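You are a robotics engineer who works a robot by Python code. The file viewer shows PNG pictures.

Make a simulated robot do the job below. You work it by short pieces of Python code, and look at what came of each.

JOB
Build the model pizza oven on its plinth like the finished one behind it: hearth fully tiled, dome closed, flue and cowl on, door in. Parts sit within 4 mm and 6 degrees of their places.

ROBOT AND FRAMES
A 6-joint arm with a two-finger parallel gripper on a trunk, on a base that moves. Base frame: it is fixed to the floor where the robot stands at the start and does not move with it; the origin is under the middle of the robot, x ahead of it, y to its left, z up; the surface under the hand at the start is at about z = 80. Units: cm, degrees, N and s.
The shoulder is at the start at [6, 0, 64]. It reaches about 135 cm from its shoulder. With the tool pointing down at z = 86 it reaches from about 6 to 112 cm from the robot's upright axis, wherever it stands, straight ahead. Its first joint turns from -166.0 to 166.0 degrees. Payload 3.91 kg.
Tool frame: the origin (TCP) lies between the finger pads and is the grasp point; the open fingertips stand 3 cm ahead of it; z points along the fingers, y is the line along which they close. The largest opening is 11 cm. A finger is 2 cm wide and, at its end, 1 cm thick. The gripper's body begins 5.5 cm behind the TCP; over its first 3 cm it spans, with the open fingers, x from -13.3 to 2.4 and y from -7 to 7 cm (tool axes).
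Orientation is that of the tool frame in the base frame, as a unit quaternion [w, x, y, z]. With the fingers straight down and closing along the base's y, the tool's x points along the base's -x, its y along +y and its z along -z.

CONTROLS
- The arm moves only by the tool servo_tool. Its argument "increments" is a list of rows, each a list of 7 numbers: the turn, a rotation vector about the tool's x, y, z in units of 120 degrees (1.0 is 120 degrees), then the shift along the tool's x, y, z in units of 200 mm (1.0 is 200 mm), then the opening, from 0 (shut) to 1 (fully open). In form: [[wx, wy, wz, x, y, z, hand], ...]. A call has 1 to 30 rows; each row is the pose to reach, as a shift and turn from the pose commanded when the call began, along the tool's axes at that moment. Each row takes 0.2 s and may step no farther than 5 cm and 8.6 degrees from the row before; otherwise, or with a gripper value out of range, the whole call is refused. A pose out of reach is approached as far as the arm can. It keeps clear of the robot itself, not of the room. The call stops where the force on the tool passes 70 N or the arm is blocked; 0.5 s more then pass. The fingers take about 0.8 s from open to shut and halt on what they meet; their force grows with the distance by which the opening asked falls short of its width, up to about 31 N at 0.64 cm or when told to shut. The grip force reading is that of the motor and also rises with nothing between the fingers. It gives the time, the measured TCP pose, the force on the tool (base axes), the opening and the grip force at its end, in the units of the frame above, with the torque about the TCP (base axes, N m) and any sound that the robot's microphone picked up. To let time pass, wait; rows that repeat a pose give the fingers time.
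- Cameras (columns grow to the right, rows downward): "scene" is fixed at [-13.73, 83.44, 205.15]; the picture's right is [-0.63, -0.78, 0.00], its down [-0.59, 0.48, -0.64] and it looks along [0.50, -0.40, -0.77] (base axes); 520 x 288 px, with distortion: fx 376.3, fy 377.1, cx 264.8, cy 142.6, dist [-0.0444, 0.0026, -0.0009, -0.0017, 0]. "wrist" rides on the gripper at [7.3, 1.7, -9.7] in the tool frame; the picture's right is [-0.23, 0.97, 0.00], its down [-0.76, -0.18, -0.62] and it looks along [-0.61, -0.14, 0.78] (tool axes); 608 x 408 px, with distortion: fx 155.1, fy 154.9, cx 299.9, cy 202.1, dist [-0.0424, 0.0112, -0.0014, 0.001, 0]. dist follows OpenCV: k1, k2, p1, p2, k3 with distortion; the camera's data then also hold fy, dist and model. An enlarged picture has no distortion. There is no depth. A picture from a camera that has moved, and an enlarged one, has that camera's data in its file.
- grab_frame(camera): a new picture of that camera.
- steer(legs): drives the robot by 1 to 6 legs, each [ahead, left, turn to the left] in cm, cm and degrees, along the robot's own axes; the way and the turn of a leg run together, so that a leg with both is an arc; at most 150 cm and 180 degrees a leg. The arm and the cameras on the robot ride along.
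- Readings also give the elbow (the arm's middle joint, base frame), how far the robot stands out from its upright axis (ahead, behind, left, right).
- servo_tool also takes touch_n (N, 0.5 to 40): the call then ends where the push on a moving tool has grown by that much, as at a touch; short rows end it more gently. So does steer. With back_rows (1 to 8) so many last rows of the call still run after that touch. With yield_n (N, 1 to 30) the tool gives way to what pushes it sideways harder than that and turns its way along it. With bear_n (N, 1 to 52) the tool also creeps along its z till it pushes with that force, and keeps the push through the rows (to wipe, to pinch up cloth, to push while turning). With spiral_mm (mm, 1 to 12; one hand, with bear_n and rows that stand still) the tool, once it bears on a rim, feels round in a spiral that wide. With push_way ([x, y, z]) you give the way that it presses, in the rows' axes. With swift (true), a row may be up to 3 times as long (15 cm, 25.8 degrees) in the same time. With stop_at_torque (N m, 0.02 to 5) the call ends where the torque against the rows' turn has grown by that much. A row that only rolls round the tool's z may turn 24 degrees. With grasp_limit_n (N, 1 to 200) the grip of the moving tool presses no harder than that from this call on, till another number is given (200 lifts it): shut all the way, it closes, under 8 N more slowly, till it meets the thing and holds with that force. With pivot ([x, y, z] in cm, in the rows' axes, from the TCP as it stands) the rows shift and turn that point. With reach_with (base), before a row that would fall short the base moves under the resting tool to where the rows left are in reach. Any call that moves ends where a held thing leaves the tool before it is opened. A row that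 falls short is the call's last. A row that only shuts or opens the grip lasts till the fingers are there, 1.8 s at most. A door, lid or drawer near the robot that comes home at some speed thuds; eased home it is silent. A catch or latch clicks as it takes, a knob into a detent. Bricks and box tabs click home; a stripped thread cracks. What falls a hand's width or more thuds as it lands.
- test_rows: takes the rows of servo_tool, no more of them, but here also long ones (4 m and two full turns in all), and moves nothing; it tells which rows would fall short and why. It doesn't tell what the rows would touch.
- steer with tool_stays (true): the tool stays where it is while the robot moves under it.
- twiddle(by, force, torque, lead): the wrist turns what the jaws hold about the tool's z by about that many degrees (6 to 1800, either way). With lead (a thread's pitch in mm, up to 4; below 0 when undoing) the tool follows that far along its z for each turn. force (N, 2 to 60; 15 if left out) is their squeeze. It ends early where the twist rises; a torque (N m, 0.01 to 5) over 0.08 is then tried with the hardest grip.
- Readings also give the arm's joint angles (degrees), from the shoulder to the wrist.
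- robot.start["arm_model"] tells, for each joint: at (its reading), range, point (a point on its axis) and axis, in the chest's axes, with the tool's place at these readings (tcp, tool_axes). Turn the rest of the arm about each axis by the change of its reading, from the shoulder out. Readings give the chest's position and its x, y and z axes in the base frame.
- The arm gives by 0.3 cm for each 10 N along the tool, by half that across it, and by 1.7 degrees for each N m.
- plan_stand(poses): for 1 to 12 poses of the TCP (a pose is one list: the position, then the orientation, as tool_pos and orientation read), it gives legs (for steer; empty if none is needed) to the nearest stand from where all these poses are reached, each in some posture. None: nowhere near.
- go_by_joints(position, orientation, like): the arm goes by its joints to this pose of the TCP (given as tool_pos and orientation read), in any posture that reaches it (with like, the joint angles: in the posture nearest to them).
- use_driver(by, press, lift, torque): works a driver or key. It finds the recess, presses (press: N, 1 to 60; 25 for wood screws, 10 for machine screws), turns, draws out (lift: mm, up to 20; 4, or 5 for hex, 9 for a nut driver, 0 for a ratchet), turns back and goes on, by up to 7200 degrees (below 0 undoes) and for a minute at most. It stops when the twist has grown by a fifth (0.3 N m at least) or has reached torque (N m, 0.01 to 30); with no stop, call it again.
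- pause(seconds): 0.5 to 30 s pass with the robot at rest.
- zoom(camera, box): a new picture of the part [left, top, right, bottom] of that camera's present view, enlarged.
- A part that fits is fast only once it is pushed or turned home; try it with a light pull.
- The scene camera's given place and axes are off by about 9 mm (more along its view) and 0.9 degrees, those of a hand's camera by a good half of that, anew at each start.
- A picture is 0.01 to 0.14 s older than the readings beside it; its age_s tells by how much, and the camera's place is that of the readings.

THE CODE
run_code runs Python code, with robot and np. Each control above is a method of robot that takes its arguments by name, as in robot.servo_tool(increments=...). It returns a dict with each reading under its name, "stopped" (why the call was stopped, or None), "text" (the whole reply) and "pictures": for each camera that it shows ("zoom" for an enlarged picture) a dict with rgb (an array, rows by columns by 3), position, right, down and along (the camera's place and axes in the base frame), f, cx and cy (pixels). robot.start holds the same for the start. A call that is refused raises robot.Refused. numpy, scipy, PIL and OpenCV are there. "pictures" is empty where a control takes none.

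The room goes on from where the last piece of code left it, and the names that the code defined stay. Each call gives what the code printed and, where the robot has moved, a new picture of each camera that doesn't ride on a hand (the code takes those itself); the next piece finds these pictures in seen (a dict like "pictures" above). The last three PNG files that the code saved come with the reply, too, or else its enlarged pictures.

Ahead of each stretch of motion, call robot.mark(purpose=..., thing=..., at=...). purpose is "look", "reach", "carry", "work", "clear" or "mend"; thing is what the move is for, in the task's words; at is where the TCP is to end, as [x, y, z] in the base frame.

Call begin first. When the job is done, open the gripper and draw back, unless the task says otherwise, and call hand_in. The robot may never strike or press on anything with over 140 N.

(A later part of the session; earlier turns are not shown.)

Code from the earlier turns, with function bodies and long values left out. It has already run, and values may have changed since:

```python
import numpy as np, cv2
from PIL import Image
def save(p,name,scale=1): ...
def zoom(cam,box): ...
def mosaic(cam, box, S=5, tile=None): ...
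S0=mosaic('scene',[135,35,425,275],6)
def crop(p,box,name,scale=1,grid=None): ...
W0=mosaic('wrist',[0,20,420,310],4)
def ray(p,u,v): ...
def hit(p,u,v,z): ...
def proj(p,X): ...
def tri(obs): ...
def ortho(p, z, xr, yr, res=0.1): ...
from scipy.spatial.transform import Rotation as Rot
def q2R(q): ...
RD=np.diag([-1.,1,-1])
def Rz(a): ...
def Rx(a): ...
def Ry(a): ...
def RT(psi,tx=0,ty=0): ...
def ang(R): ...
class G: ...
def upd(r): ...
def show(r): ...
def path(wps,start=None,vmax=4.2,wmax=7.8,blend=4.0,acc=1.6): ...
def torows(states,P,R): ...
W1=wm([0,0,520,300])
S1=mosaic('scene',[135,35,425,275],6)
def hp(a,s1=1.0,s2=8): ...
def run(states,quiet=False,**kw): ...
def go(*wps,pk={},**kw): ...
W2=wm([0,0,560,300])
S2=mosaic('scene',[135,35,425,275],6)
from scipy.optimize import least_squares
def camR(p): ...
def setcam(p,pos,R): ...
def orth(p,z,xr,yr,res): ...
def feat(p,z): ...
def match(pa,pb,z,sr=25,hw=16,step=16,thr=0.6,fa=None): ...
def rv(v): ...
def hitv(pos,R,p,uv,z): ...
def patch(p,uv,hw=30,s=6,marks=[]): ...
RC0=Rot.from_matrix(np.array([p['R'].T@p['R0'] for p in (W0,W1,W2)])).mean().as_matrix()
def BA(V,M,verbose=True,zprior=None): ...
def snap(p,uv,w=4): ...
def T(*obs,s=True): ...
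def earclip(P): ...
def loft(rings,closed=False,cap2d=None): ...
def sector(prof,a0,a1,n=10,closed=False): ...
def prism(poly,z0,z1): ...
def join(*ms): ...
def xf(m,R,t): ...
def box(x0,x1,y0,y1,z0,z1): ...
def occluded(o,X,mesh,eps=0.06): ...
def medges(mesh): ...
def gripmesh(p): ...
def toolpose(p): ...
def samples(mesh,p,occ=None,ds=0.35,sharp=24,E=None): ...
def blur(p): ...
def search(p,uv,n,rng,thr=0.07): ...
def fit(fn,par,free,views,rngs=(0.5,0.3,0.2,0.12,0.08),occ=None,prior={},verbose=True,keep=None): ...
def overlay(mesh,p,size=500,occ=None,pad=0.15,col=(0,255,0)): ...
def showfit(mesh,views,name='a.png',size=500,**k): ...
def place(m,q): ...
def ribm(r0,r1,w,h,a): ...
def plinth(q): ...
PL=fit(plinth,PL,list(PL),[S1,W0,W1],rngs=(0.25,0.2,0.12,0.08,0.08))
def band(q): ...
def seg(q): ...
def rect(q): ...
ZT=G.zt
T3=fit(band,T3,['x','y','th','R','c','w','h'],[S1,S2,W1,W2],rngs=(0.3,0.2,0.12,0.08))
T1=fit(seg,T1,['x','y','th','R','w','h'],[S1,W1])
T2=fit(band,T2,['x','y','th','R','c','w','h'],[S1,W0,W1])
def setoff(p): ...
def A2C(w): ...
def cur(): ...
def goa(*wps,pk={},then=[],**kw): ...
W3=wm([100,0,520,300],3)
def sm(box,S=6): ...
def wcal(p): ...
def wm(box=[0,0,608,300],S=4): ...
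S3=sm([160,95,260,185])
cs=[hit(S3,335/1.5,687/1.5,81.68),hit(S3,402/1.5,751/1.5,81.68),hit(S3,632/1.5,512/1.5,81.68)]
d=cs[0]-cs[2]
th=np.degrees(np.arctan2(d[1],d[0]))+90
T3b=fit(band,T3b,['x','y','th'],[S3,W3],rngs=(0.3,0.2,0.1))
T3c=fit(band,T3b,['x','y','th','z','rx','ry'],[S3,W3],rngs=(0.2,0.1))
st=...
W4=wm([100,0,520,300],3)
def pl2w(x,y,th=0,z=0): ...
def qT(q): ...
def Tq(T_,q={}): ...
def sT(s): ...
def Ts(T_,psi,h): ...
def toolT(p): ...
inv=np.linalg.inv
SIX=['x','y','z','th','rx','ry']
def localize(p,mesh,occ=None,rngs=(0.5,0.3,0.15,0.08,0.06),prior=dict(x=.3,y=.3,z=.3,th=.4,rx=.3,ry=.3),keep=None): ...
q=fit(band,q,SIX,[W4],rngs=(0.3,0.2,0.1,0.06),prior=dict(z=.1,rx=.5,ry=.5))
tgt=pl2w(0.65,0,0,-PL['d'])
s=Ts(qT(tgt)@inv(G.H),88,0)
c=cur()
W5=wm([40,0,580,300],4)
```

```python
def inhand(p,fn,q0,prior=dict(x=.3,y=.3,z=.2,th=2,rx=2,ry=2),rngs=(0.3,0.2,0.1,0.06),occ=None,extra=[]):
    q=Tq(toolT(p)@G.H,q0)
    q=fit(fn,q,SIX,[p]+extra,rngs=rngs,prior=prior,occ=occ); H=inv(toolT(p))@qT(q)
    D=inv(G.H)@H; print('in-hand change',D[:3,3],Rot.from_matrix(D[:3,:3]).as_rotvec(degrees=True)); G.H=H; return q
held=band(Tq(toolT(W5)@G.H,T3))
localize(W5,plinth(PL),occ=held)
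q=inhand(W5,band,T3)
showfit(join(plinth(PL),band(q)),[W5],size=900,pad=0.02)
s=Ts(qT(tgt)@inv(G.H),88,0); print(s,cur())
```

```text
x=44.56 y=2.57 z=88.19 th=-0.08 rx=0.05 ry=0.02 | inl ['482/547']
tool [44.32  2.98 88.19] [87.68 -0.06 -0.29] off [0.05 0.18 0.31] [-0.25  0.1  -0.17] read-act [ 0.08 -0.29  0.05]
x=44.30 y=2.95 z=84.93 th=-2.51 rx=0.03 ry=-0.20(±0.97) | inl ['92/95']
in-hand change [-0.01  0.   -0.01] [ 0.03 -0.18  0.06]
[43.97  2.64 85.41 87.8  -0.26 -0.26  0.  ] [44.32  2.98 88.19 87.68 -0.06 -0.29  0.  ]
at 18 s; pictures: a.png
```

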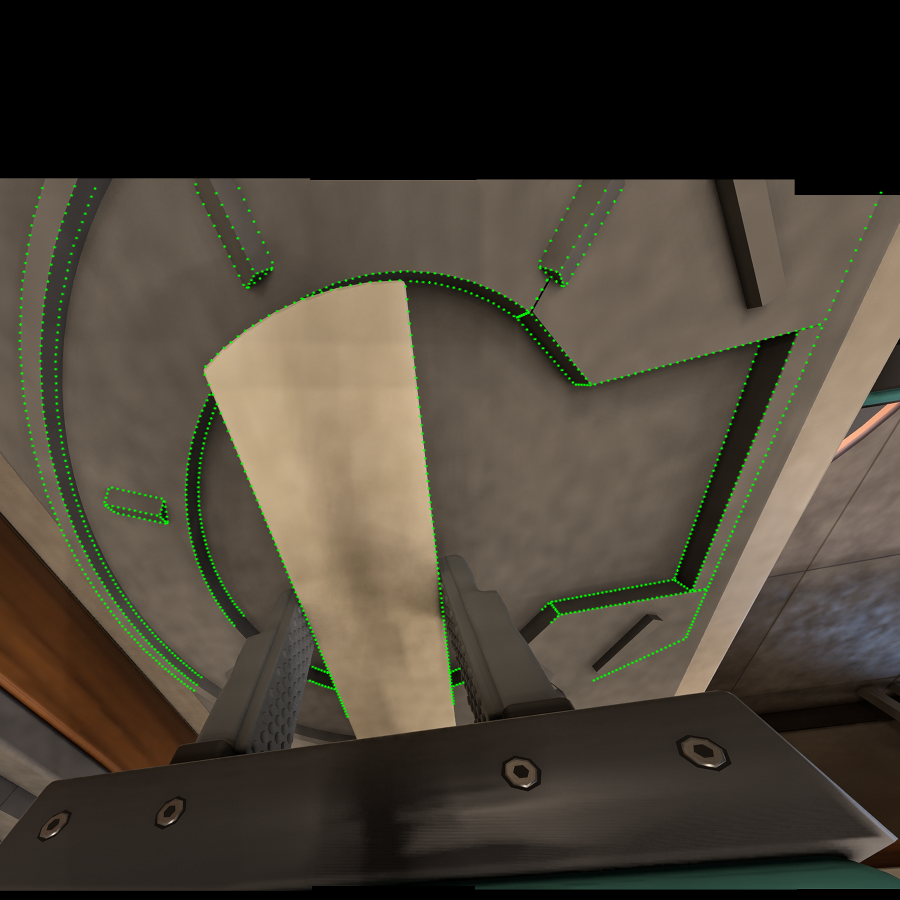

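```python
r=goa((s[0],s[1],s[2]+1.8,s[3],s[4],s[5],0),(s[0],s[1],s[2]+0.02,s[3],s[4],s[5],0),pk=dict(vmax=0.7,blend=0.4),touch_n=8)
W6=wm([100,0,540,300],4)
localize(W6,plinth(PL),occ=band(Tq(toolT(W6)@G.H,T3)))
q=inhand(W6,band,T3)
def rel(q,t):
    D=inv(qT(t))@qT(q); e=Tq(D); print('error in part axes',np.array([e[k] for k in SIX])); return e
rel(q,pl2w(0.6,0,0,-PL['d']))
crop(W6,[0,0,W6['rgb'].shape[1],W6['rgb'].shape[0]],'a.png',0.5)
```

```text
t 20.2 P [43.96  2.31 85.47] ang [88.06 -0.17 -0.32] F [-0.6, -0.3, -1.7] T [0.02, -0.02, 0.02] w 5.05 gf 30.9 stop None J [-3.2, -18.9, 0.0, 130.1, 0.3, 68.8, -85.0]
   > joints allow a turn about the tool's z of: [250.0, -80.0]
   read-cmd [ 0.04 -0.15  0.35] [ 0.01  0.2  -0.23]
x=44.18 y=2.17 z=85.41 th=-0.22 rx=0.01 ry=-0.02 | inl ['456/519']
tool [43.88  2.57 85.49] [88.19 -0.12 -0.31] off [-0.03  0.11  0.37] [ 0.14  0.25 -0.23] read-act [ 0.08 -0.26 -0.02]
x=43.86 y=2.54 z=82.23 th=-2.03 rx=0.05 ry=-0.25(±0.98) | inl ['92/95']
in-hand change [ 0. -0. -0.] [-0.01 -0.11 -0.02]
error in part axes [-0.02 -0.08  0.08  0.37  0.05 -0.25]
at 20 s; pictures: scene, a.png
```

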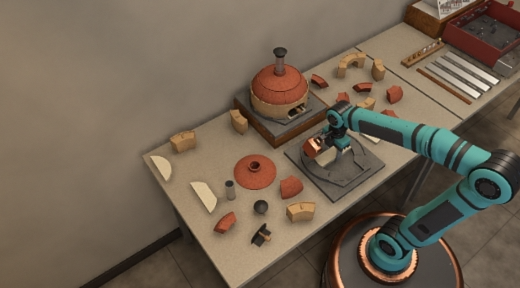

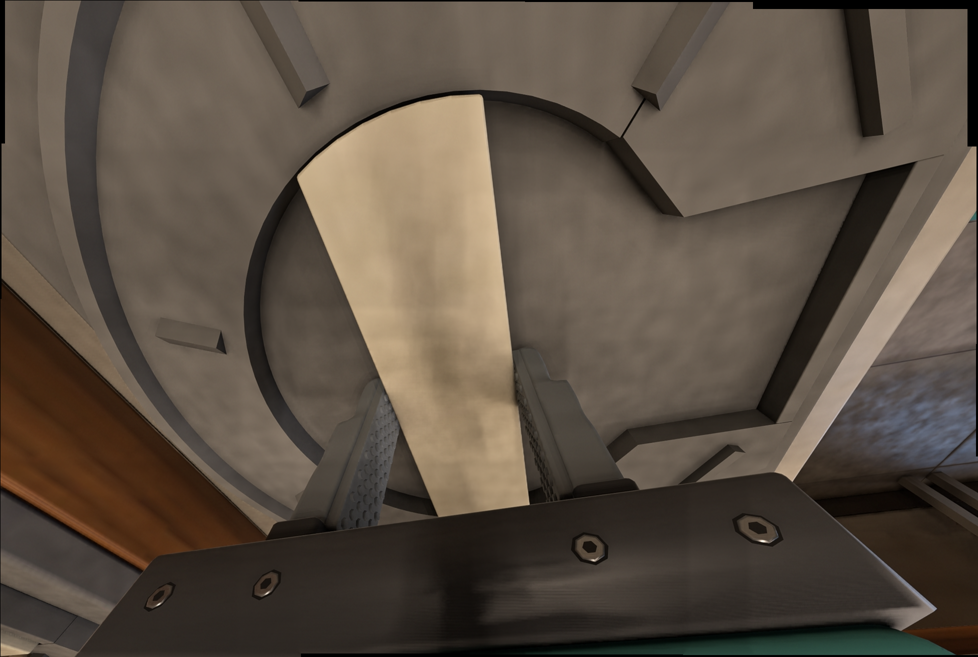

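```python
print('baseboard',hit(S0,3,1423,0),hit(S0,305,1230,0))
print('table back',hit(S0,75,748,ZT),hit(S0,1345,95,ZT), hit(W1,1722/.8,492/.8,ZT))
# scene views expressed in the tool frame
def intool(S,W):
    T_=inv(toolT(W)); p=dict(S); p['position']=T_[:3,:3]@S['position']+T_[:3,3]
    for k in('right','down','along'): p[k]=T_[:3,:3]@S[k]
    return p
S5=sm([280,110,380,185])
ts=[intool(S0,W0),intool(S1,W1),intool(S2,W2),intool(S3,W3),intool(S5,W6)]
def obox(q): return xf(box(-q['a'],q['a'],-q['b'],q['b'],-q['c'],q['c']),q['Rm']@Ry(q['ry']),[q['x'],q['y'],q['z']])
c=np.array([7.3,1.76,-9.76])-RC0[:,2]*1.3
CB=dict(x=c[0],y=c[1],z=c[2],a=1.25,b=1.25,c=1.25,ry=0,Rm=RC0)
PB=dict(x=-11,y=0,z=-10.5,a=1.5,b=4.5,c=2,ry=25,Rm=np.eye(3))
m=join(obox(CB),obox(PB))
showfit(m,[ts[0],ts[2],ts[3],ts[4]],size=450)
```

```text
baseboard [98.11 91.98  0.  ] [97.11 60.32  0.  ]
table back [95.34 62.88 80.15] [ 90.16 -61.55  80.15] [95.41 62.92 80.15]
at 20 s; pictures: a.png
```

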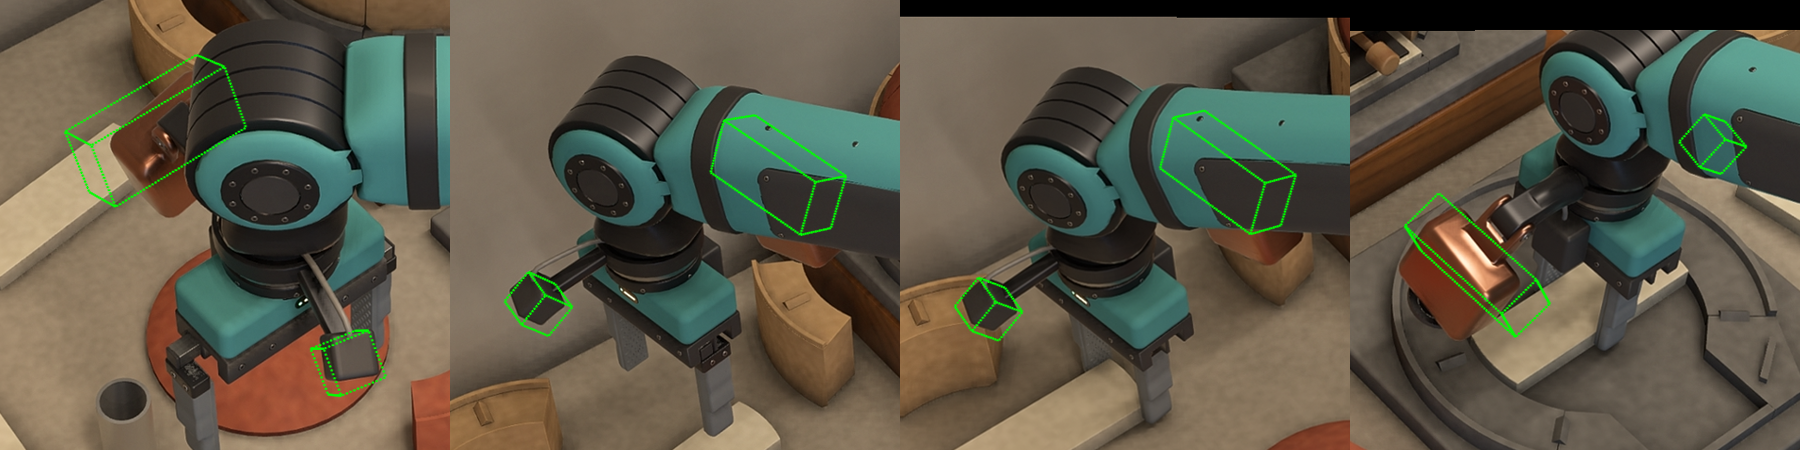

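```python
a=S0['rgb'][1250:1450,0:200].astype(np.float32); a=np.clip((a/255)**0.5*330,0,255).astype(np.uint8)
Image.fromarray(a).resize((600,600),Image.BICUBIC).save('b.png')
print(S0['rgb'][1280:1380,100].mean(1).astype(int))
def wall_x(y): return 97.1+(y-60)*0.042
c=cur(); e=c.copy(); e[:3]+=[0.05,0.07,-0.12]; e[3]-=0.3
st=path([A2C(e)],start=G.C)
for h in (0.5,0.58):
    s=st[-1].copy(); s[6]=h; st=np.vstack([st,s])
r=run(st)
robot.mark(purpose='clear',thing='middle hearth tile',at=[float(e[0]),float(e[1]),92.0])
robot.mark(purpose='reach',thing='back hearth tile',at=[84.05,58.68,83.9])
c=cur()
r=goa((c[0],c[1],98,c[3],0,0,0.6),(80,53,98,168,0,0,0.66),(83.9,58.6,89.5,176.1,0,0,0.68),pk=dict(blend=[6,4]))
W7=wm([60,0,560,300],4); crop(W7,[0,0,W7['rgb'].shape[1],W7['rgb'].shape[0]],'a.png',0.5)
```

```text
[78 77 77 76 74 72 71 69 66 64 63 58 60 46 22 21 25 26 28 29 29 30 29 29 29 28 38 49 41 29 28 27 27 29 27 27 27 27 28 27 27 27 28 27 27 28 28 27 27 26 26 26 26
 26 27 28 27 27 27 27 26 26 27 26 25 25 24 25 25 23 23 24 21 21 20 21 19 19 18 17 15 14 18 35 46 45 46 49 51 50 50 52 54 52 54 55 54 54 55 55]
t 21.5 P [43.93  2.39 85.3 ] ang [87.57 -0.17 -0.32] F [1.1, 0.3, -0.8] T [-0.01, 0.02, -0.03] w 6.34 gf 0.1 stop None J [-3.5, -18.7, 0.0, 130.1, 0.3, 68.7, -84.3]
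   > mean force: [-0.23, 0.2, -0.22]
   > joints allow a turn about the tool's z of: [250.0, -80.0]
   read-cmd [-0.04 -0.14  0.3 ] [-0.18  0.2  -0.23]
!!! STOPPED stopped in row 22: the arm was blocked; the commanded pose is now the measured one
t 26.3 P [81.88 56.06 93.01] ang [172.43  -0.34   0.14] F [0.6, -0.1, -0.4] T [-0.01, 0.01, -0.03] w 7.43 gf 0.2 stop stopped in row 22: the arm was blocked; the commanded pose is now the measured one J [-36.6, 36.8, 0.0, 52.4, -0.4, 90.7, -135.9]
   > joints allow a turn about the tool's z of: [300.0, -30.0]
   > the upper arm leant on something, up to 79 N
   > stops so far: 1
   > stopped in row 22: the arm was blocked; the commanded pose is now the measured one
   read-cmd [-0.03  0.11  0.37] [0. 0. 0.]
at 26 s; pictures: scene, b.png, a.png
```

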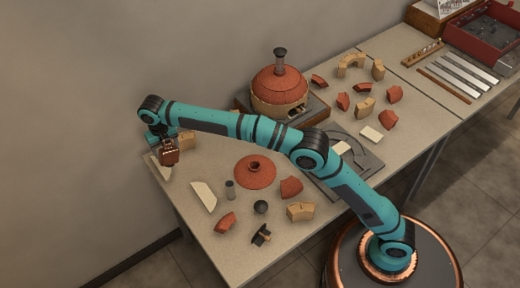

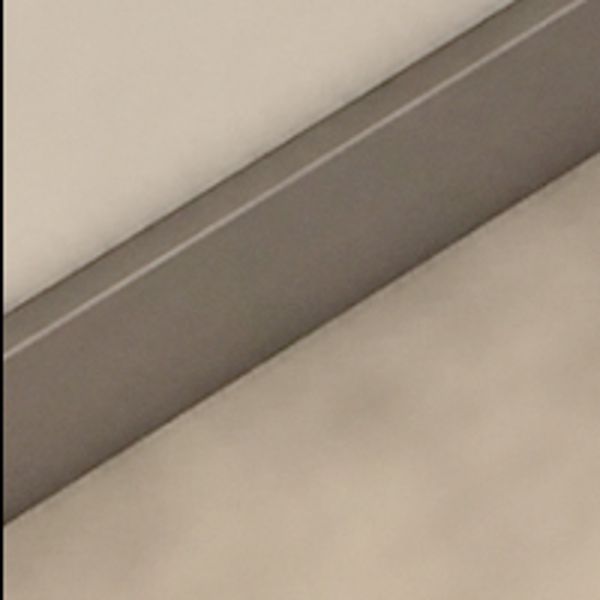

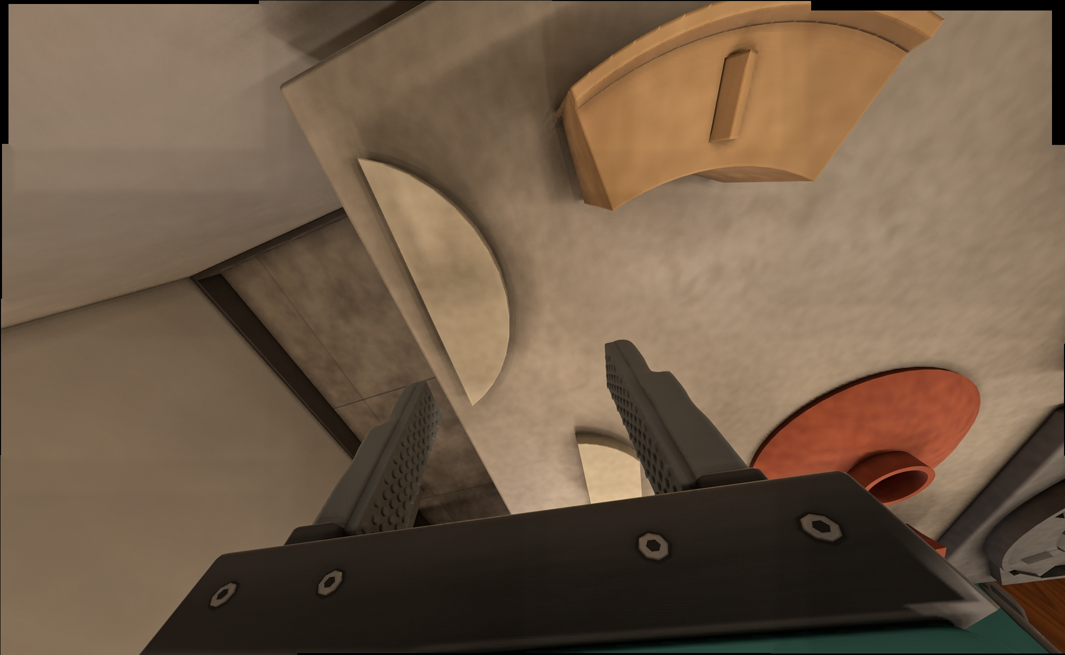

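```python
print(G.last['text'])
S7=sm([230,130,425,275]); save(S7,'a.png')
```

```text
clock: 26.3
tool_pos: [81.88, 56.06, 93.01]
orientation: [0.003, 0.998, -0.066, 0.001]
force: [0.6, -0.1, -0.4]
torque: [-0.01, 0.01, -0.03]
width: 7.43
gripper_force: 0.2
joint angles: [-36.6, 36.8, 0.0, 52.4, -0.4, 90.7, -135.9]
elbow: [37.53, 23.54, 108.59]
joints allow a turn about the tool's z of: [300.0, -30.0]
the upper arm leant on something, up to 79 N
robot x, y, heading: [0.21, -0.04, -0.1]
stands out: [91.7, 30.5, 63.6, 30.5]
chest position: [6.26, 0.11, 63.88]
chest axes: [[1.0, 0.0001, -0.0041], [-0.0001, 1.0, -0.0026], [0.0041, 0.0026, 1.0]]
stops so far: 1
stopped in row 22: the arm was blocked; the commanded pose is now the measured one
at 26 s; pictures: a.png
```

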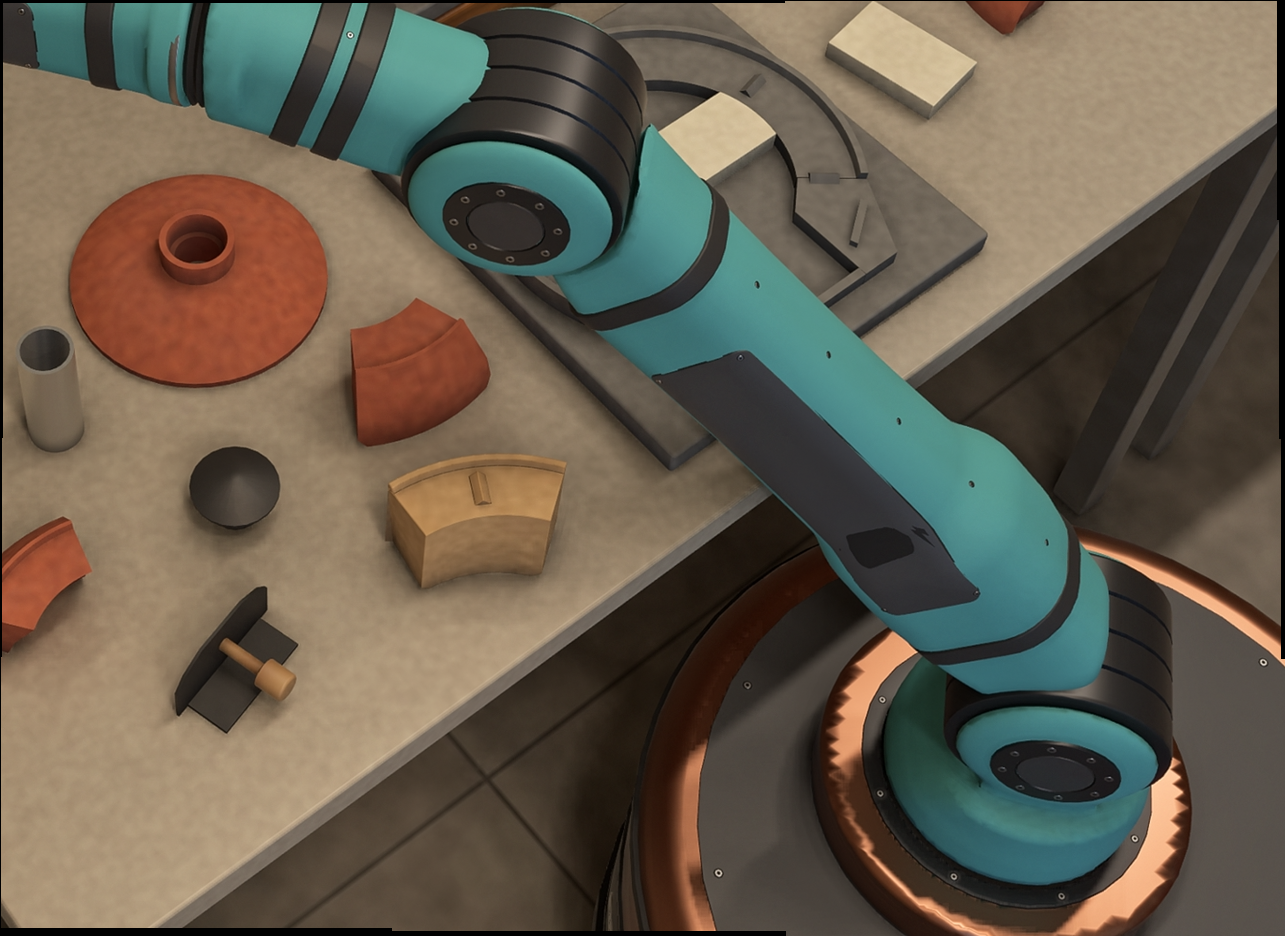

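```python
q=fit(plinth,PL,['x','y','th'],[S7],rngs=(0.2,0.1))
e0,e1=hit(S7,160,925,ZT),hit(S7,1275,113,ZT); print('front edge',e0,e1,'leg',hit(S7,1085,515,0))
ed=(e1-e0)/np.linalg.norm(e1-e0); G.edge=(e0,ed)
def arm(P,R,base):
    sh=np.array([base[0]+6.0,base[1],63.9]); w=P-20.5*R[:,2]; d=w-sh; D=np.hypot(d[0],d[1]); L=np.linalg.norm(d); L1,L2=59.5,55.0
    el=np.arctan2(d[2],D)+np.arccos(np.clip((L1*L1+L*L-L2*L2)/(2*L1*L),-1,1))
    return sh,sh+L1*np.r_[np.cos(el)*d[:2]/D,np.sin(el)],w
def edgeclear(P,R,base):
    sh,el,w=arm(P,R,base); n=np.cross(el-sh,ed); n/=np.linalg.norm(n); n*=np.sign(n[0]); return float((e0-sh)@n)
print(arm(G.P,G.R,(0.2,0))[1],'clearance at contact',edgeclear(G.P,G.R,(0.2,0)))
for b in [(0,0),(0,20),(0,25),(0,30),(0,-10),(0,-15)]:
    print(b,[round(edgeclear(np.array(p,float),RD,b),1) for p in [(84.05,58.7,83.9),(88,45,86),(83,21,86),(81,-44,87),(68,-52,86),(77,-25,85),(46,54,85),(41,-19,84)]])
```

```text
x=43.28 y=2.66 th=-2.32 | inl ['571/1164']
front edge [25.74 59.78 80.15] [ 21.44 -36.49  80.15] leg [ 25.   -53.71   0.  ]
[ 37.88  23.53 108.43] clearance at contact 4.684504365085572
(0, 0) [3.3, 4.2, 8.7, 6.7, 9.7, 10.1, 14.6, 19.8]
(0, 20) [7.4, 7.3, 10.1, 3.1, 6.6, 8.7, 17.8, 17.8]
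(0, 25) [8.1, 7.9, 10.3, 1.2, 5.2, 8.1, 18.7, 17.3]
(0, 30) [8.8, 8.3, 10.4, -2.8, 2.9, 7.4, 19.6, 16.9]
(0, -10) [-0.6, 1.8, 7.5, 7.6, 10.7, 10.4, 13.1, 20.4]
(0, -15) [-6.5, 0.1, 6.8, 8.0, 11.1, 10.5, 12.4, 20.4]
at 26 s; pictures: none, as the robot has not moved
```

```python
robot.mark(purpose='mend',thing='stand for the back hearth tile',at=[81.9,56.1,93.0])
r=robot.steer(legs=[[0,25,0]],tool_stays=True)
upd(r); print(r['text'])
G.base=np.array(r['robot x, y, heading'][:2])
print(edgeclear(G.P,G.R,G.base))
```

```text
clock: 32.0
tool_pos: [81.92, 56.71, 92.85]
orientation: [0.003, 0.998, -0.065, 0.001]
force: [0.4, 0.2, 0.1]
torque: [-0.01, 0.01, -0.02]
width: 7.43
gripper_force: 0.0
joint angles: [-22.4, 22.3, 0.0, 75.9, -0.5, 81.7, -150.0]
elbow: [30.54, 35.8, 116.98]
the upper arm leant on something, up to 20 N
robot x, y, heading: [0.12, 25.84, -0.1]
stands out: [91.8, 30.5, 38.5, 30.5]
chest position: [6.38, 25.57, 63.88]
chest axes: [[1.0, 0.0026, -0.0045], [-0.0026, 1.0, -0.0014], [0.0045, 0.0014, 1.0]]
stops so far: 1
9.605531318814089
at 32 s; pictures: scene
```

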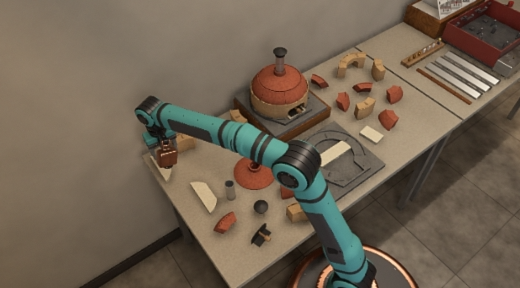

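```python
G.C=np.r_[G.P-G.off,G.a,G.C[6]]
def texloc(p,refs,sr=12,verbose=True):
    ms=[(r_,match(r_,p,ZT,sr=sr,step=14,thr=0.62,fa=FE.setdefault(id(r_),None) or FE.__setitem__(id(r_),feat(r_,ZT)) or FE[id(r_)])) for r_ in refs]
    X=np.vstack([hitv(r_['position'],camR(r_),r_,m[:,:2],ZT) for r_,m in ms]); uv=np.vstack([m[:,2:4] for r_,m in ms])
    pos,Rc=p['position'].copy(),camR(p)
    def res(x):
        e=(hitv(pos+x[:3],rv(x[3:])@Rc,p,uv,ZT)-X)[:,:2].ravel()/0.03
        return np.r_[np.sign(e)*np.sqrt(4*np.log1p(e*e/4)),x[:3]/0.5,x[3:]/0.25]
    s=least_squares(res,np.zeros(6),loss='soft_l1'); x=s.x
    setcam(p,pos+x[:3],rv(x[3:])@Rc)
    e=np.linalg.norm((hitv(p['position'],camR(p),p,uv,ZT)-X)[:,:2],axis=1)
    Pt,a=setoff(p); print('tex',len(e),int((e<0.08).sum()),'corr',x,'tool',Pt,a,'read-act',p['P']-Pt)
FE={}
W8=wm([60,0,560,300],4)
texloc(W8,[S0,S2,W1,W2])
q=dict(T1,rx=0,ry=0); q=fit(seg,q,['x','y','th'],[W8]); q2=fit(seg,q,SIX,[W8],rngs=(0.1,0.06))
showfit(seg(q),[W8],size=450)
```

```text
tex 230 220 corr [-0.21 -0.01  0.07 -0.07  0.01 -0.  ] tool [81.66 56.76 92.94] [172.55  -0.36   0.11] read-act [ 0.26 -0.05 -0.09]
x=84.02 y=58.67 th=-93.85 | inl ['138/145']
x=84.02 y=58.69 z=80.17 th=-93.90 rx=0.07(±0.35) ry=1.13(±0.33) | inl ['140/145']
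at 32 s; pictures: a.png
```

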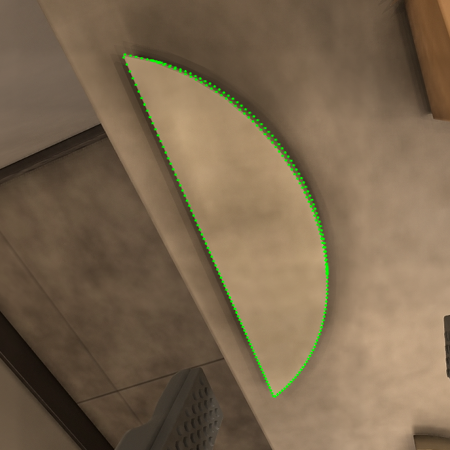

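```python
def cl(w): return [(w+0.6)/11,(w-0.1)/11,(w-0.9)/11,0.0]
_run=run
def run(states,**kw):
    m=min(edgeclear(s[:3]+G.off,RT(*s[3:6]),G.base) for s in states)
    if m<6.6: raise Exception(f'upper arm too near the table edge {m:.1f}')
    return _run(states,**kw)
robot.mark(purpose='reach',thing='back hearth tile',at=[84.02,58.68,83.95])
r=goa((84.02,58.68,87.5,176.1,0,0,0.62),(84.02,58.68,83.95,176.1,0,0,0.6),then=cl(5.05),pk=dict(vmax=2.5,blend=2))
W9=wm([100,0,540,300],4)
texloc(W9,[S0,S2,W1,W2,W8],sr=6)
q=fit(seg,q,['x','y','th'],[W9],rngs=(0.3,0.2,0.1,0.06)); q=fit(seg,q,SIX,[W9],rngs=(0.1,0.06),prior=dict(z=.05,rx=.3,ry=.3))
G.H=inv(toolT(W9))@qT(q); print(G.H)
showfit(seg(q),[W9],size=450)
```

```text
t 35.4 P [84.22 58.88 84.04] ang [175.87  -0.34   0.24] F [-0.7, 0.6, -0.3] T [0.03, -0.06, 0.0] w 5.05 gf 29.9 stop None J [-23.0, 26.4, 0.0, 79.0, -0.3, 74.3, -152.7]
   > mean force: [0.09, -0.22, 0.19]
   > joints allow a turn about the tool's z of: [320.0, -20.0]
   > stops so far: 1
   read-cmd [-0.09  0.36  0.55] [-0.22 -0.36  0.21]
tex 89 88 corr [-0.22 -0.12  0.07  0.13 -0.07 -0.13] tool [84.05 58.8  84.11] [175.8   -0.1    0.18] read-act [ 0.17  0.08 -0.07]
x=84.10 y=58.79 th=-93.87 | inl ['115/130']
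x=84.09 y=58.77 z=80.25 th=-93.92 rx=-0.20 ry=0.04 | inl ['126/129']
[[ 0.    1.    0.01  0.03]
 [ 1.   -0.    0.    0.02]
 [ 0.    0.01 -1.    3.85]
 [ 0.    0.    0.    1.  ]]
at 35 s; pictures: scene, a.png
```

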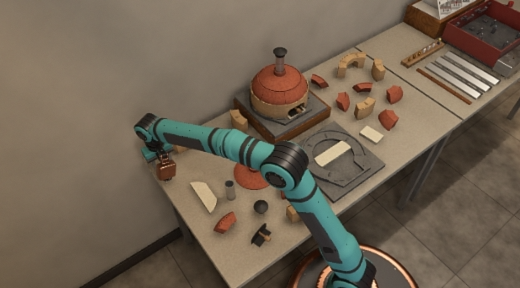

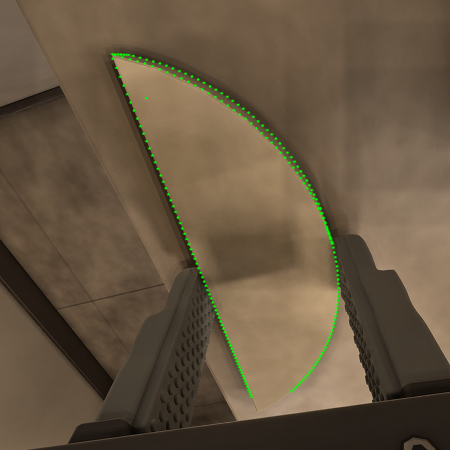

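```python
S9=sm([290,120,375,185])
t3=dict(T3,**pl2w(0.6,0,0,-PL['d'])); t3=fit(band,t3,['x','y','th'],[S9],rngs=(0.2,0.1,0.06),occ=plinth(PL)); rel(t3,pl2w(0.6,0,0,-PL['d']))
G.built=[plinth(PL),band(t3)]
tgt=pl2w(5.86,0,0,-PL['d'])
s=Ts(qT(tgt)@inv(G.H),-92,0); print(s)
robot.mark(purpose='carry',thing='back hearth tile',at=[float(s[0]),float(s[1]),86.75])
c=cur()
r=goa((c[0],c[1],96,c[3],0,0,0),(s[0]+1.5,s[1]+3,96,s[3]+14,0,0,0),(s[0],s[1],s[2]+2.6,s[3],0,0,0),pk=dict(blend=[3.5,3],wmax=8.3))
def look(box=[60,0,560,300],S=4): return wm(box,S)
def preplace(fn,q0,tgt,box=[60,0,560,300],size=700,**kw):
    p=look(box); env=join(*G.built)
    localize(p,env,occ=fn(Tq(toolT(p)@G.H,q0)),**kw)
    q=inhand(p,fn,q0,occ=env); rel(q,tgt)
    showfit(join(env,fn(q)),[p],size=size,pad=0.02)
    s=Ts(qT(tgt)@inv(G.H),G.C[3],0); print('target tool',s,'now',cur()); return p,q,s
W10,q,s=preplace(seg,T1,tgt)
```

```text
x=43.86 y=2.63 th=-2.03 | inl ['174/175']
error in part axes [-0.03  0.    0.    0.36  0.    0.  ]
[ 49.11   2.35  86.   -92.68  -0.14   0.38   0.  ]
t 44.3 P [49.44  2.03 88.61] ang [-92.27   0.16  -0.33] F [0.5, 0.1, -1.2] T [-0.01, 0.0, 0.0] w 5.05 gf 29.4 stop None J [28.5, -8.2, 0.0, 117.9, -0.3, 70.3, 64.1]
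   > joints allow a turn about the tool's z of: [100.0, -230.0]
   > stops so far: 1
   read-cmd [ 0.07 -0.04  0.63] [ 0.11  0.04 -0.17]
x=49.41 y=1.94 z=88.49 th=-0.07 rx=-0.13 ry=-0.07 | inl ['565/662']
tool [49.38  2.12 88.59] [-92.32   0.35  -0.16] off [0.01 0.06 0.6 ] [ 0.06  0.23 -0.01] read-act [ 0.06 -0.09  0.02]
x=49.39 y=2.13 z=84.77 th=-2.30 rx=-0.24 ry=0.14 | inl ['123/129']
in-hand change [ 0.01 -0.01  0.03] [ 0.3  -0.35 -0.26]
error in part axes [ 0.25 -0.26  2.62  0.1  -0.24  0.14]
target tool [ 49.13   2.38  85.97 -92.41   0.21   0.08   0.  ] now [ 49.38   2.12  88.59 -92.32   0.35  -0.16   0.  ]
at 44 s; pictures: scene, a.png
```

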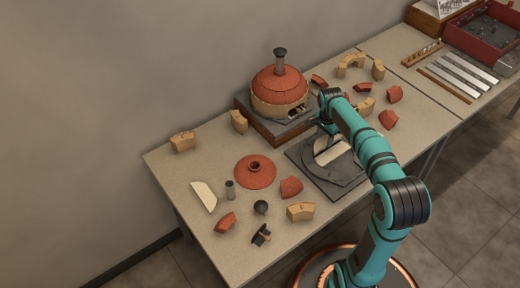

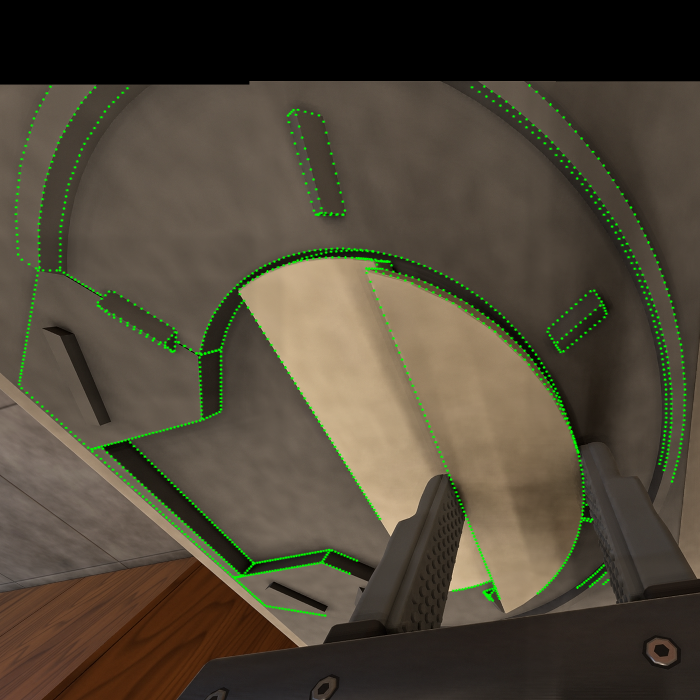

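```python
def lower(s,dz,h=1.2,touch=6,v=0.6,**kw):
    c=cur(); hd=G.C[6]
    return goa((s[0],s[1],min(c[2]-0.1,s[2]+dz+h),s[3],s[4],s[5],hd),(s[0],s[1],s[2]+dz,s[3],s[4],s[5],hd),pk=dict(vmax=v,blend=0.3),touch_n=touch,**kw)
s[3]+=0.15
r=lower(s,0.76)
W11,q,s=preplace(seg,T1,tgt,box=[100,0,540,300],size=600)
```

```text
t 45.8 P [49.15  2.37 86.62] ang [-92.27  -0.08   0.24] F [-0.9, -0.4, -1.8] T [0.01, -0.02, 0.01] w 5.05 gf 29.7 stop None J [28.5, -8.1, 0.0, 119.9, 0.2, 68.2, 63.9]
   > joints allow a turn about the tool's z of: [100.0, -230.0]
   > stops so far: 1
   read-cmd [0.03 0.05 0.5 ] [ 0.06 -0.06  0.16]
x=49.18 y=2.20 z=86.62 th=-0.08 rx=-0.05 ry=-0.07 | inl ['482/531']
tool [49.06  2.48 86.69] [-92.32   0.13   0.24] off [-0.06  0.16  0.56] [0.01 0.15 0.16] read-act [ 0.09 -0.11 -0.07]
x=49.08 y=2.52 z=82.87 th=-2.24 rx=0.12 ry=-0.14 | inl ['127/129']
in-hand change [0.   0.01 0.  ] [-0.04 -0.06  0.06]
error in part axes [-0.07  0.12  0.72  0.15  0.12 -0.14]
target tool [ 49.13   2.37  85.97 -92.48   0.27   0.12   0.  ] now [ 49.06   2.48  86.69 -92.32   0.13   0.24   0.  ]
at 46 s; pictures: scene, a.png
```

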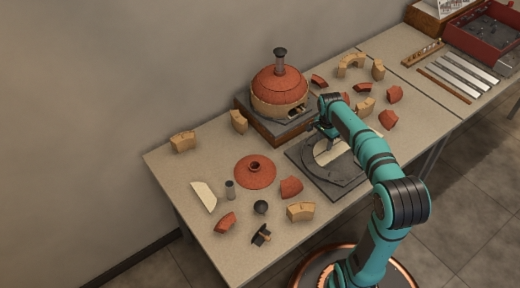

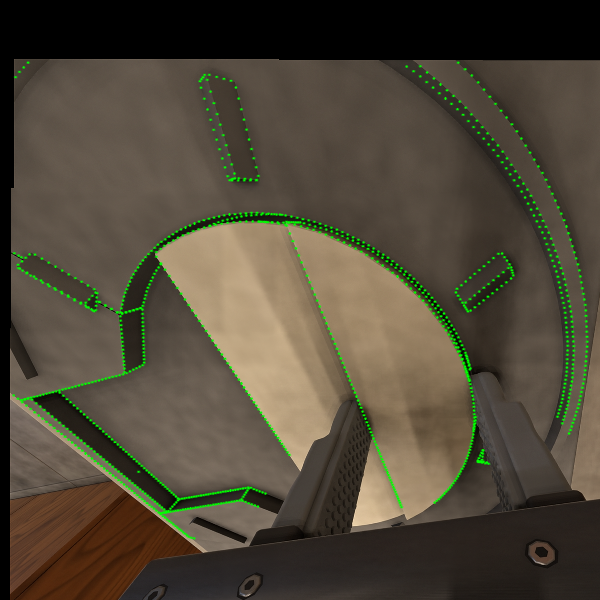

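```python
def release(hs,d=(0,0,0)):
    s=G.C.copy(); s[:3]+=d; st=[]
    for h in hs: s=s.copy(); s[6]=h; st.append(s)
    return np.array(st)
def chain(st,wps,**pk): return np.vstack([st,path([A2C(w) for w in wps],start=st[-1],**pk)])
c=cur()
robot.mark(purpose='clear',thing='back hearth tile',at=[float(c[0]),float(c[1]),float(c[2]+0.1)])
r=run(release([0.42,0.5,0.54],d=(0.04,-0.06,0.05)))
robot.mark(purpose='reach',thing='front hearth tile',at=[61.6,53.03,83.95])
r=goa((c[0],c[1],98,c[3],0,0,0.56),(61.3,49,98,-12,0,0,0.64),(61.6,53.03,89.5,-4.45,0,0,0.64),pk=dict(blend=[6,4]))
W12=look(); texloc(W12,[S0,S2,W0,W1])
q=dict(T2,rx=0,ry=0); q=fit(band,q,['x','y','th'],[W12])
S12=sm([280,120,400,185])
t1=dict(T1,**pl2w(5.79,0,0,-PL['d'])); t1=fit(seg,t1,['x','y','th'],[S12],rngs=(0.2,0.1,0.06),occ=join(*G.built)); rel(t1,pl2w(5.79,0,0,-PL['d']))
t3=fit(band,t3,['x','y','th'],[S12],rngs=(0.1,0.06),occ=join(plinth(PL),seg(t1))); rel(t3,pl2w(0.6,0,0,-PL['d']))
G.built=[plinth(PL),band(t3),seg(t1)]
Image.fromarray(np.hstack([overlay(band(q),W12,500),overlay(join(*G.built),S12,500,pad=0.02),cv2.resize(S12['rgb'][0:400,100:500],(500,500))])).save('a.png')
```

```text
t 47.4 P [49.13  2.35 86.66] ang [-92.27  -0.16   0.17] F [-0.3, 0.5, -0.4] T [-0.01, 0.03, 0.02] w 5.96 gf 0.0 stop None J [28.5, -8.2, 0.0, 119.9, 0.2, 68.2, 63.9]
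   > mean force: [0.26, 0.0, -0.02]
   > joints allow a turn about the tool's z of: [100.0, -230.0]
   > stops so far: 1
   read-cmd [-0.03  0.09  0.49] [ 0.06 -0.14  0.08]
t 52.3 P [61.62 52.95 89.26] ang [-4.24 -0.12 -0.22] F [0.0, 1.2, 0.5] T [0.02, 0.0, -0.01] w 7.07 gf 0.1 stop None J [-26.2, 3.5, 0.0, 104.8, -0.1, 71.3, 30.6]
   > joints allow a turn about the tool's z of: [140.0, -200.0]
   > stops so far: 1
   read-cmd [-0.04  0.08  0.32] [ 0.21  0.03 -0.07]
tex 272 268 corr [-0.08  0.01  0.08 -0.03  0.01  0.06] tool [61.58 52.98 89.36] [-4.27 -0.01 -0.18] read-act [ 0.04 -0.03 -0.1 ]
x=61.59 y=53.03 th=85.52 | inl ['103/103']
x=49.09 y=2.52 th=-2.02 | inl ['76/115']
error in part axes [0.01 0.12 0.   0.38 0.   0.  ]
x=43.83 y=2.63 th=-1.76 | inl ['101/175']
error in part axes [-0.06  0.01  0.    0.63  0.    0.  ]
at 52 s; pictures: scene, a.png
```

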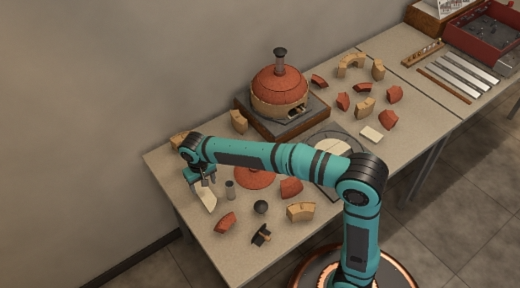

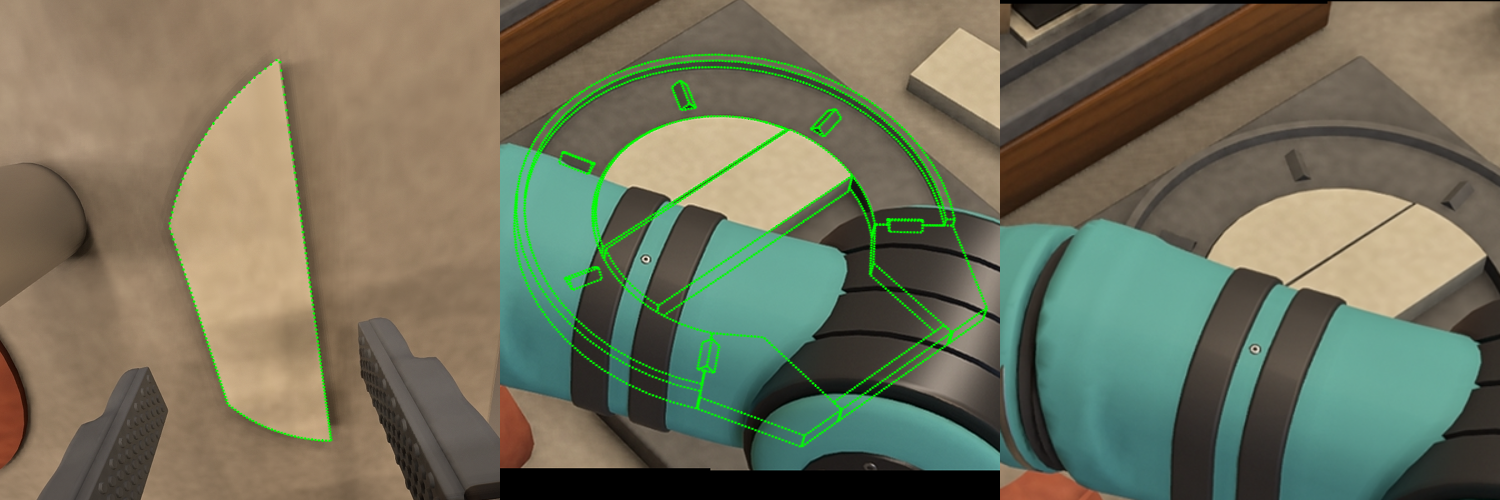

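```python
G.offpl=(np.array([-0.03,0.11,0.58]),np.array([0.03,0.19,0.08]))
r=goa((q['x'],q['y'],87,q['th']-90,0,0,0.61),(q['x'],q['y'],83.97,q['th']-90,0,0,0.6),then=cl(5.05),pk=dict(vmax=2.5,blend=1.5))
def grasped(fn,q,refs=None,box=[100,0,540,300],prior=dict(z=.05,rx=.3,ry=.3),show=True):
    p=wm(box,4); Pt=cur(); T_=sT(Pt); setcam(p,T_[:3,3]+T_[:3,:3]@G.HEt,T_[:3,:3]@G.HER)
    q=fit(fn,q,['x','y','z','th'],[p],rngs=(0.4,0.2,0.1),prior=dict(z=.15),verbose=False); q=fit(fn,q,SIX,[p],rngs=(0.1,0.06),prior=prior)
    G.H=inv(toolT(p))@qT(q); print('H',G.H[:3,3],G.H[:3,:3].ravel())
    if show: showfit(fn(q),[p],name='g.png',size=400)
    return p,q
W13,q=grasped(band,q)
assert abs(G.w-5.05)<0.1 and abs(G.H[0,3])<0.4 and 3.75<G.H[2,3]<4.0
tgt=pl2w(-4.56,0,0.2,-PL['d'])
s=Ts(qT(tgt)@inv(G.H),-92,0); print(s)
robot.mark(purpose='carry',thing='front hearth tile',at=[float(s[0]),float(s[1]),86.75])
c0=G.C.copy(); G.off,G.aoff=G.offpl; c=cur()
r=goa((c[0],c[1],98,c[3],0,0,0),(60,36,98,-30,0,0,0),(s[0]+1.5,s[1]+3,95,s[3]+8,0,0,0),(s[0]-0.15,s[1],s[2]+2.1,s[3],s[4],s[5],0),pk=dict(blend=[3.5,6,3]))
W14,q,s=preplace(band,T2,tgt)
```

```text
t 54.5 P [61.73 53.   83.96] ang [-4.7   0.12  0.11] F [-0.6, -0.6, -0.1] T [-0.06, -0.03, -0.05] w 5.05 gf 30.6 stop None J [-26.2, 5.1, 0.0, 108.7, -0.1, 66.1, 31.1]
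   > mean force: [-0.4, 0.61, 0.1]
   > joints allow a turn about the tool's z of: [140.0, -200.0]
   > stops so far: 1
   read-cmd [0.06 0.08 0.41] [-0.04  0.26  0.08]
x=61.53 y=53.05 z=80.18 th=85.72 rx=-0.10 ry=-0.02 | inl ['88/89']
H [0.07 0.02 3.79] [ 0.  1.  0.  1. -0. -0. -0.  0. -1.]
[ 38.72   2.76  85.94 -92.4    0.02   0.1    0.  ]
t 59.2 P [38.46  2.43 88.02] ang [-92.27  -0.08   0.08] F [0.4, 0.6, -1.9] T [0.01, 0.01, 0.02] w 5.05 gf 30.3 stop None J [35.5, -17.7, 0.0, 126.6, 0.1, 71.0, 56.9]
   > joints allow a turn about the tool's z of: [110.0, -230.0]
   > stops so far: 1
   read-cmd [-0.14 -0.22  0.56] [0.16 0.09 0.06]
x=38.41 y=2.32 z=88.03 th=-0.02 rx=0.02 ry=0.04 | inl ['517/608']
tool [38.48  2.7  87.97] [-92.2   -0.03  -0.06] off [-0.12  0.05  0.51] [ 0.23  0.14 -0.09] read-act [-0.02 -0.27  0.05]
x=38.50 y=2.77 z=84.19(±0.03) th=-2.05 rx=-0.19 ry=-0.27(±1.11) | inl ['86/89']
in-hand change [0.   0.01 0.02] [-0.02 -0.22 -0.05]
error in part axes [-0.23 -0.08  2.04  0.15 -0.19 -0.27]
target tool [ 38.73   2.76  85.92 -92.35   0.24   0.12   0.  ] now [ 38.48   2.7   87.97 -92.2   -0.03  -0.06   0.  ]
at 59 s; pictures: scene, g.png, a.png
```

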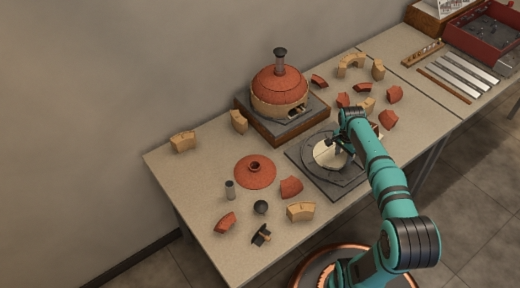

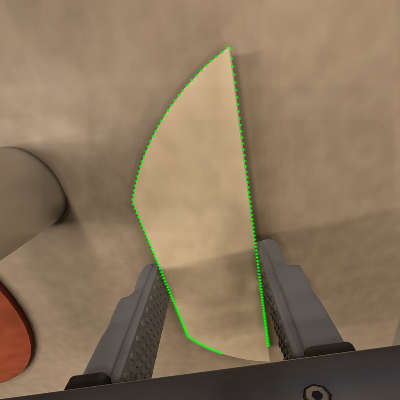

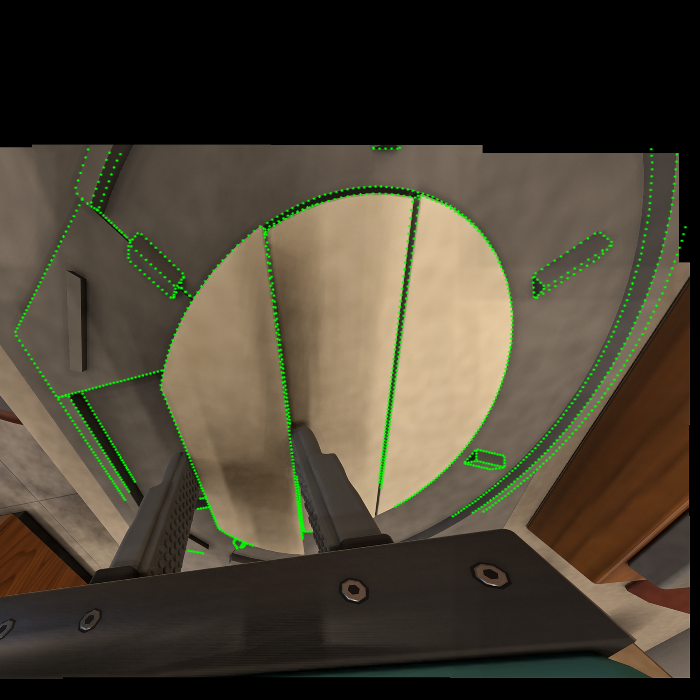

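```python
t3b=fit(band,t3,['x','y','th'],[W14],rngs=(0.1,0.06),occ=join(plinth(PL),seg(t1),band(q))); rel(t3b,pl2w(0.6,0,0,-PL['d']))
r=goa((s[0]-0.08,s[1],s[2]+1.65,s[3],s[4]*.5,s[5],0),(s[0]+0.02,s[1],s[2]+1.3,s[3],s[4]*.5,s[5],0),(s[0]+0.02,s[1],s[2]+0.84,s[3],s[4]*.5,s[5],0),pk=dict(vmax=0.35,blend=0.1),touch_n=5)
W15,q,s=preplace(band,T2,tgt,box=[100,0,540,300],size=600)
```

```text
x=43.84 y=2.64 th=-2.01 | inl ['95/98']
error in part axes [-0.05  0.01  0.    0.38  0.    0.  ]
t 60.8 P [38.78  2.75 86.67] ang [-92.75  -0.08   0.08] F [-0.5, 0.2, -1.8] T [-0.03, 0.0, 0.01] w 5.05 gf 30.6 stop None J [34.9, -17.2, 0.0, 127.5, 0.1, 69.6, 57.9]
   > joints allow a turn about the tool's z of: [110.0, -230.0]
   > stops so far: 1
   read-cmd [-0.08  0.04  0.41] [-0.18 -0.06 -0.13]
x=38.78 y=2.73 z=86.65 th=0.06 rx=0.00 ry=-0.17 | inl ['394/509']
tool [38.84  2.91 86.74] [-92.75   0.09  -0.02] off [-0.02  0.2   0.48] [-0.17  0.1  -0.23] read-act [-0.06 -0.16 -0.07]
x=38.88 y=2.98 z=82.99(±0.03) th=-2.69 rx=-0.04 ry=-1.44(±1.04) | inl ['86/89']
in-hand change [ 0.02 -0.    0.02] [ 0.11 -1.28 -0.1 ]
error in part axes [ 0.14  0.15  0.83 -0.49 -0.04 -1.44]
target tool [ 38.79   2.76  85.9  -92.25   1.52   0.02   0.  ] now [ 38.84   2.91  86.74 -92.75   0.09  -0.02   0.  ]
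at 61 s; pictures: scene, a.png
```

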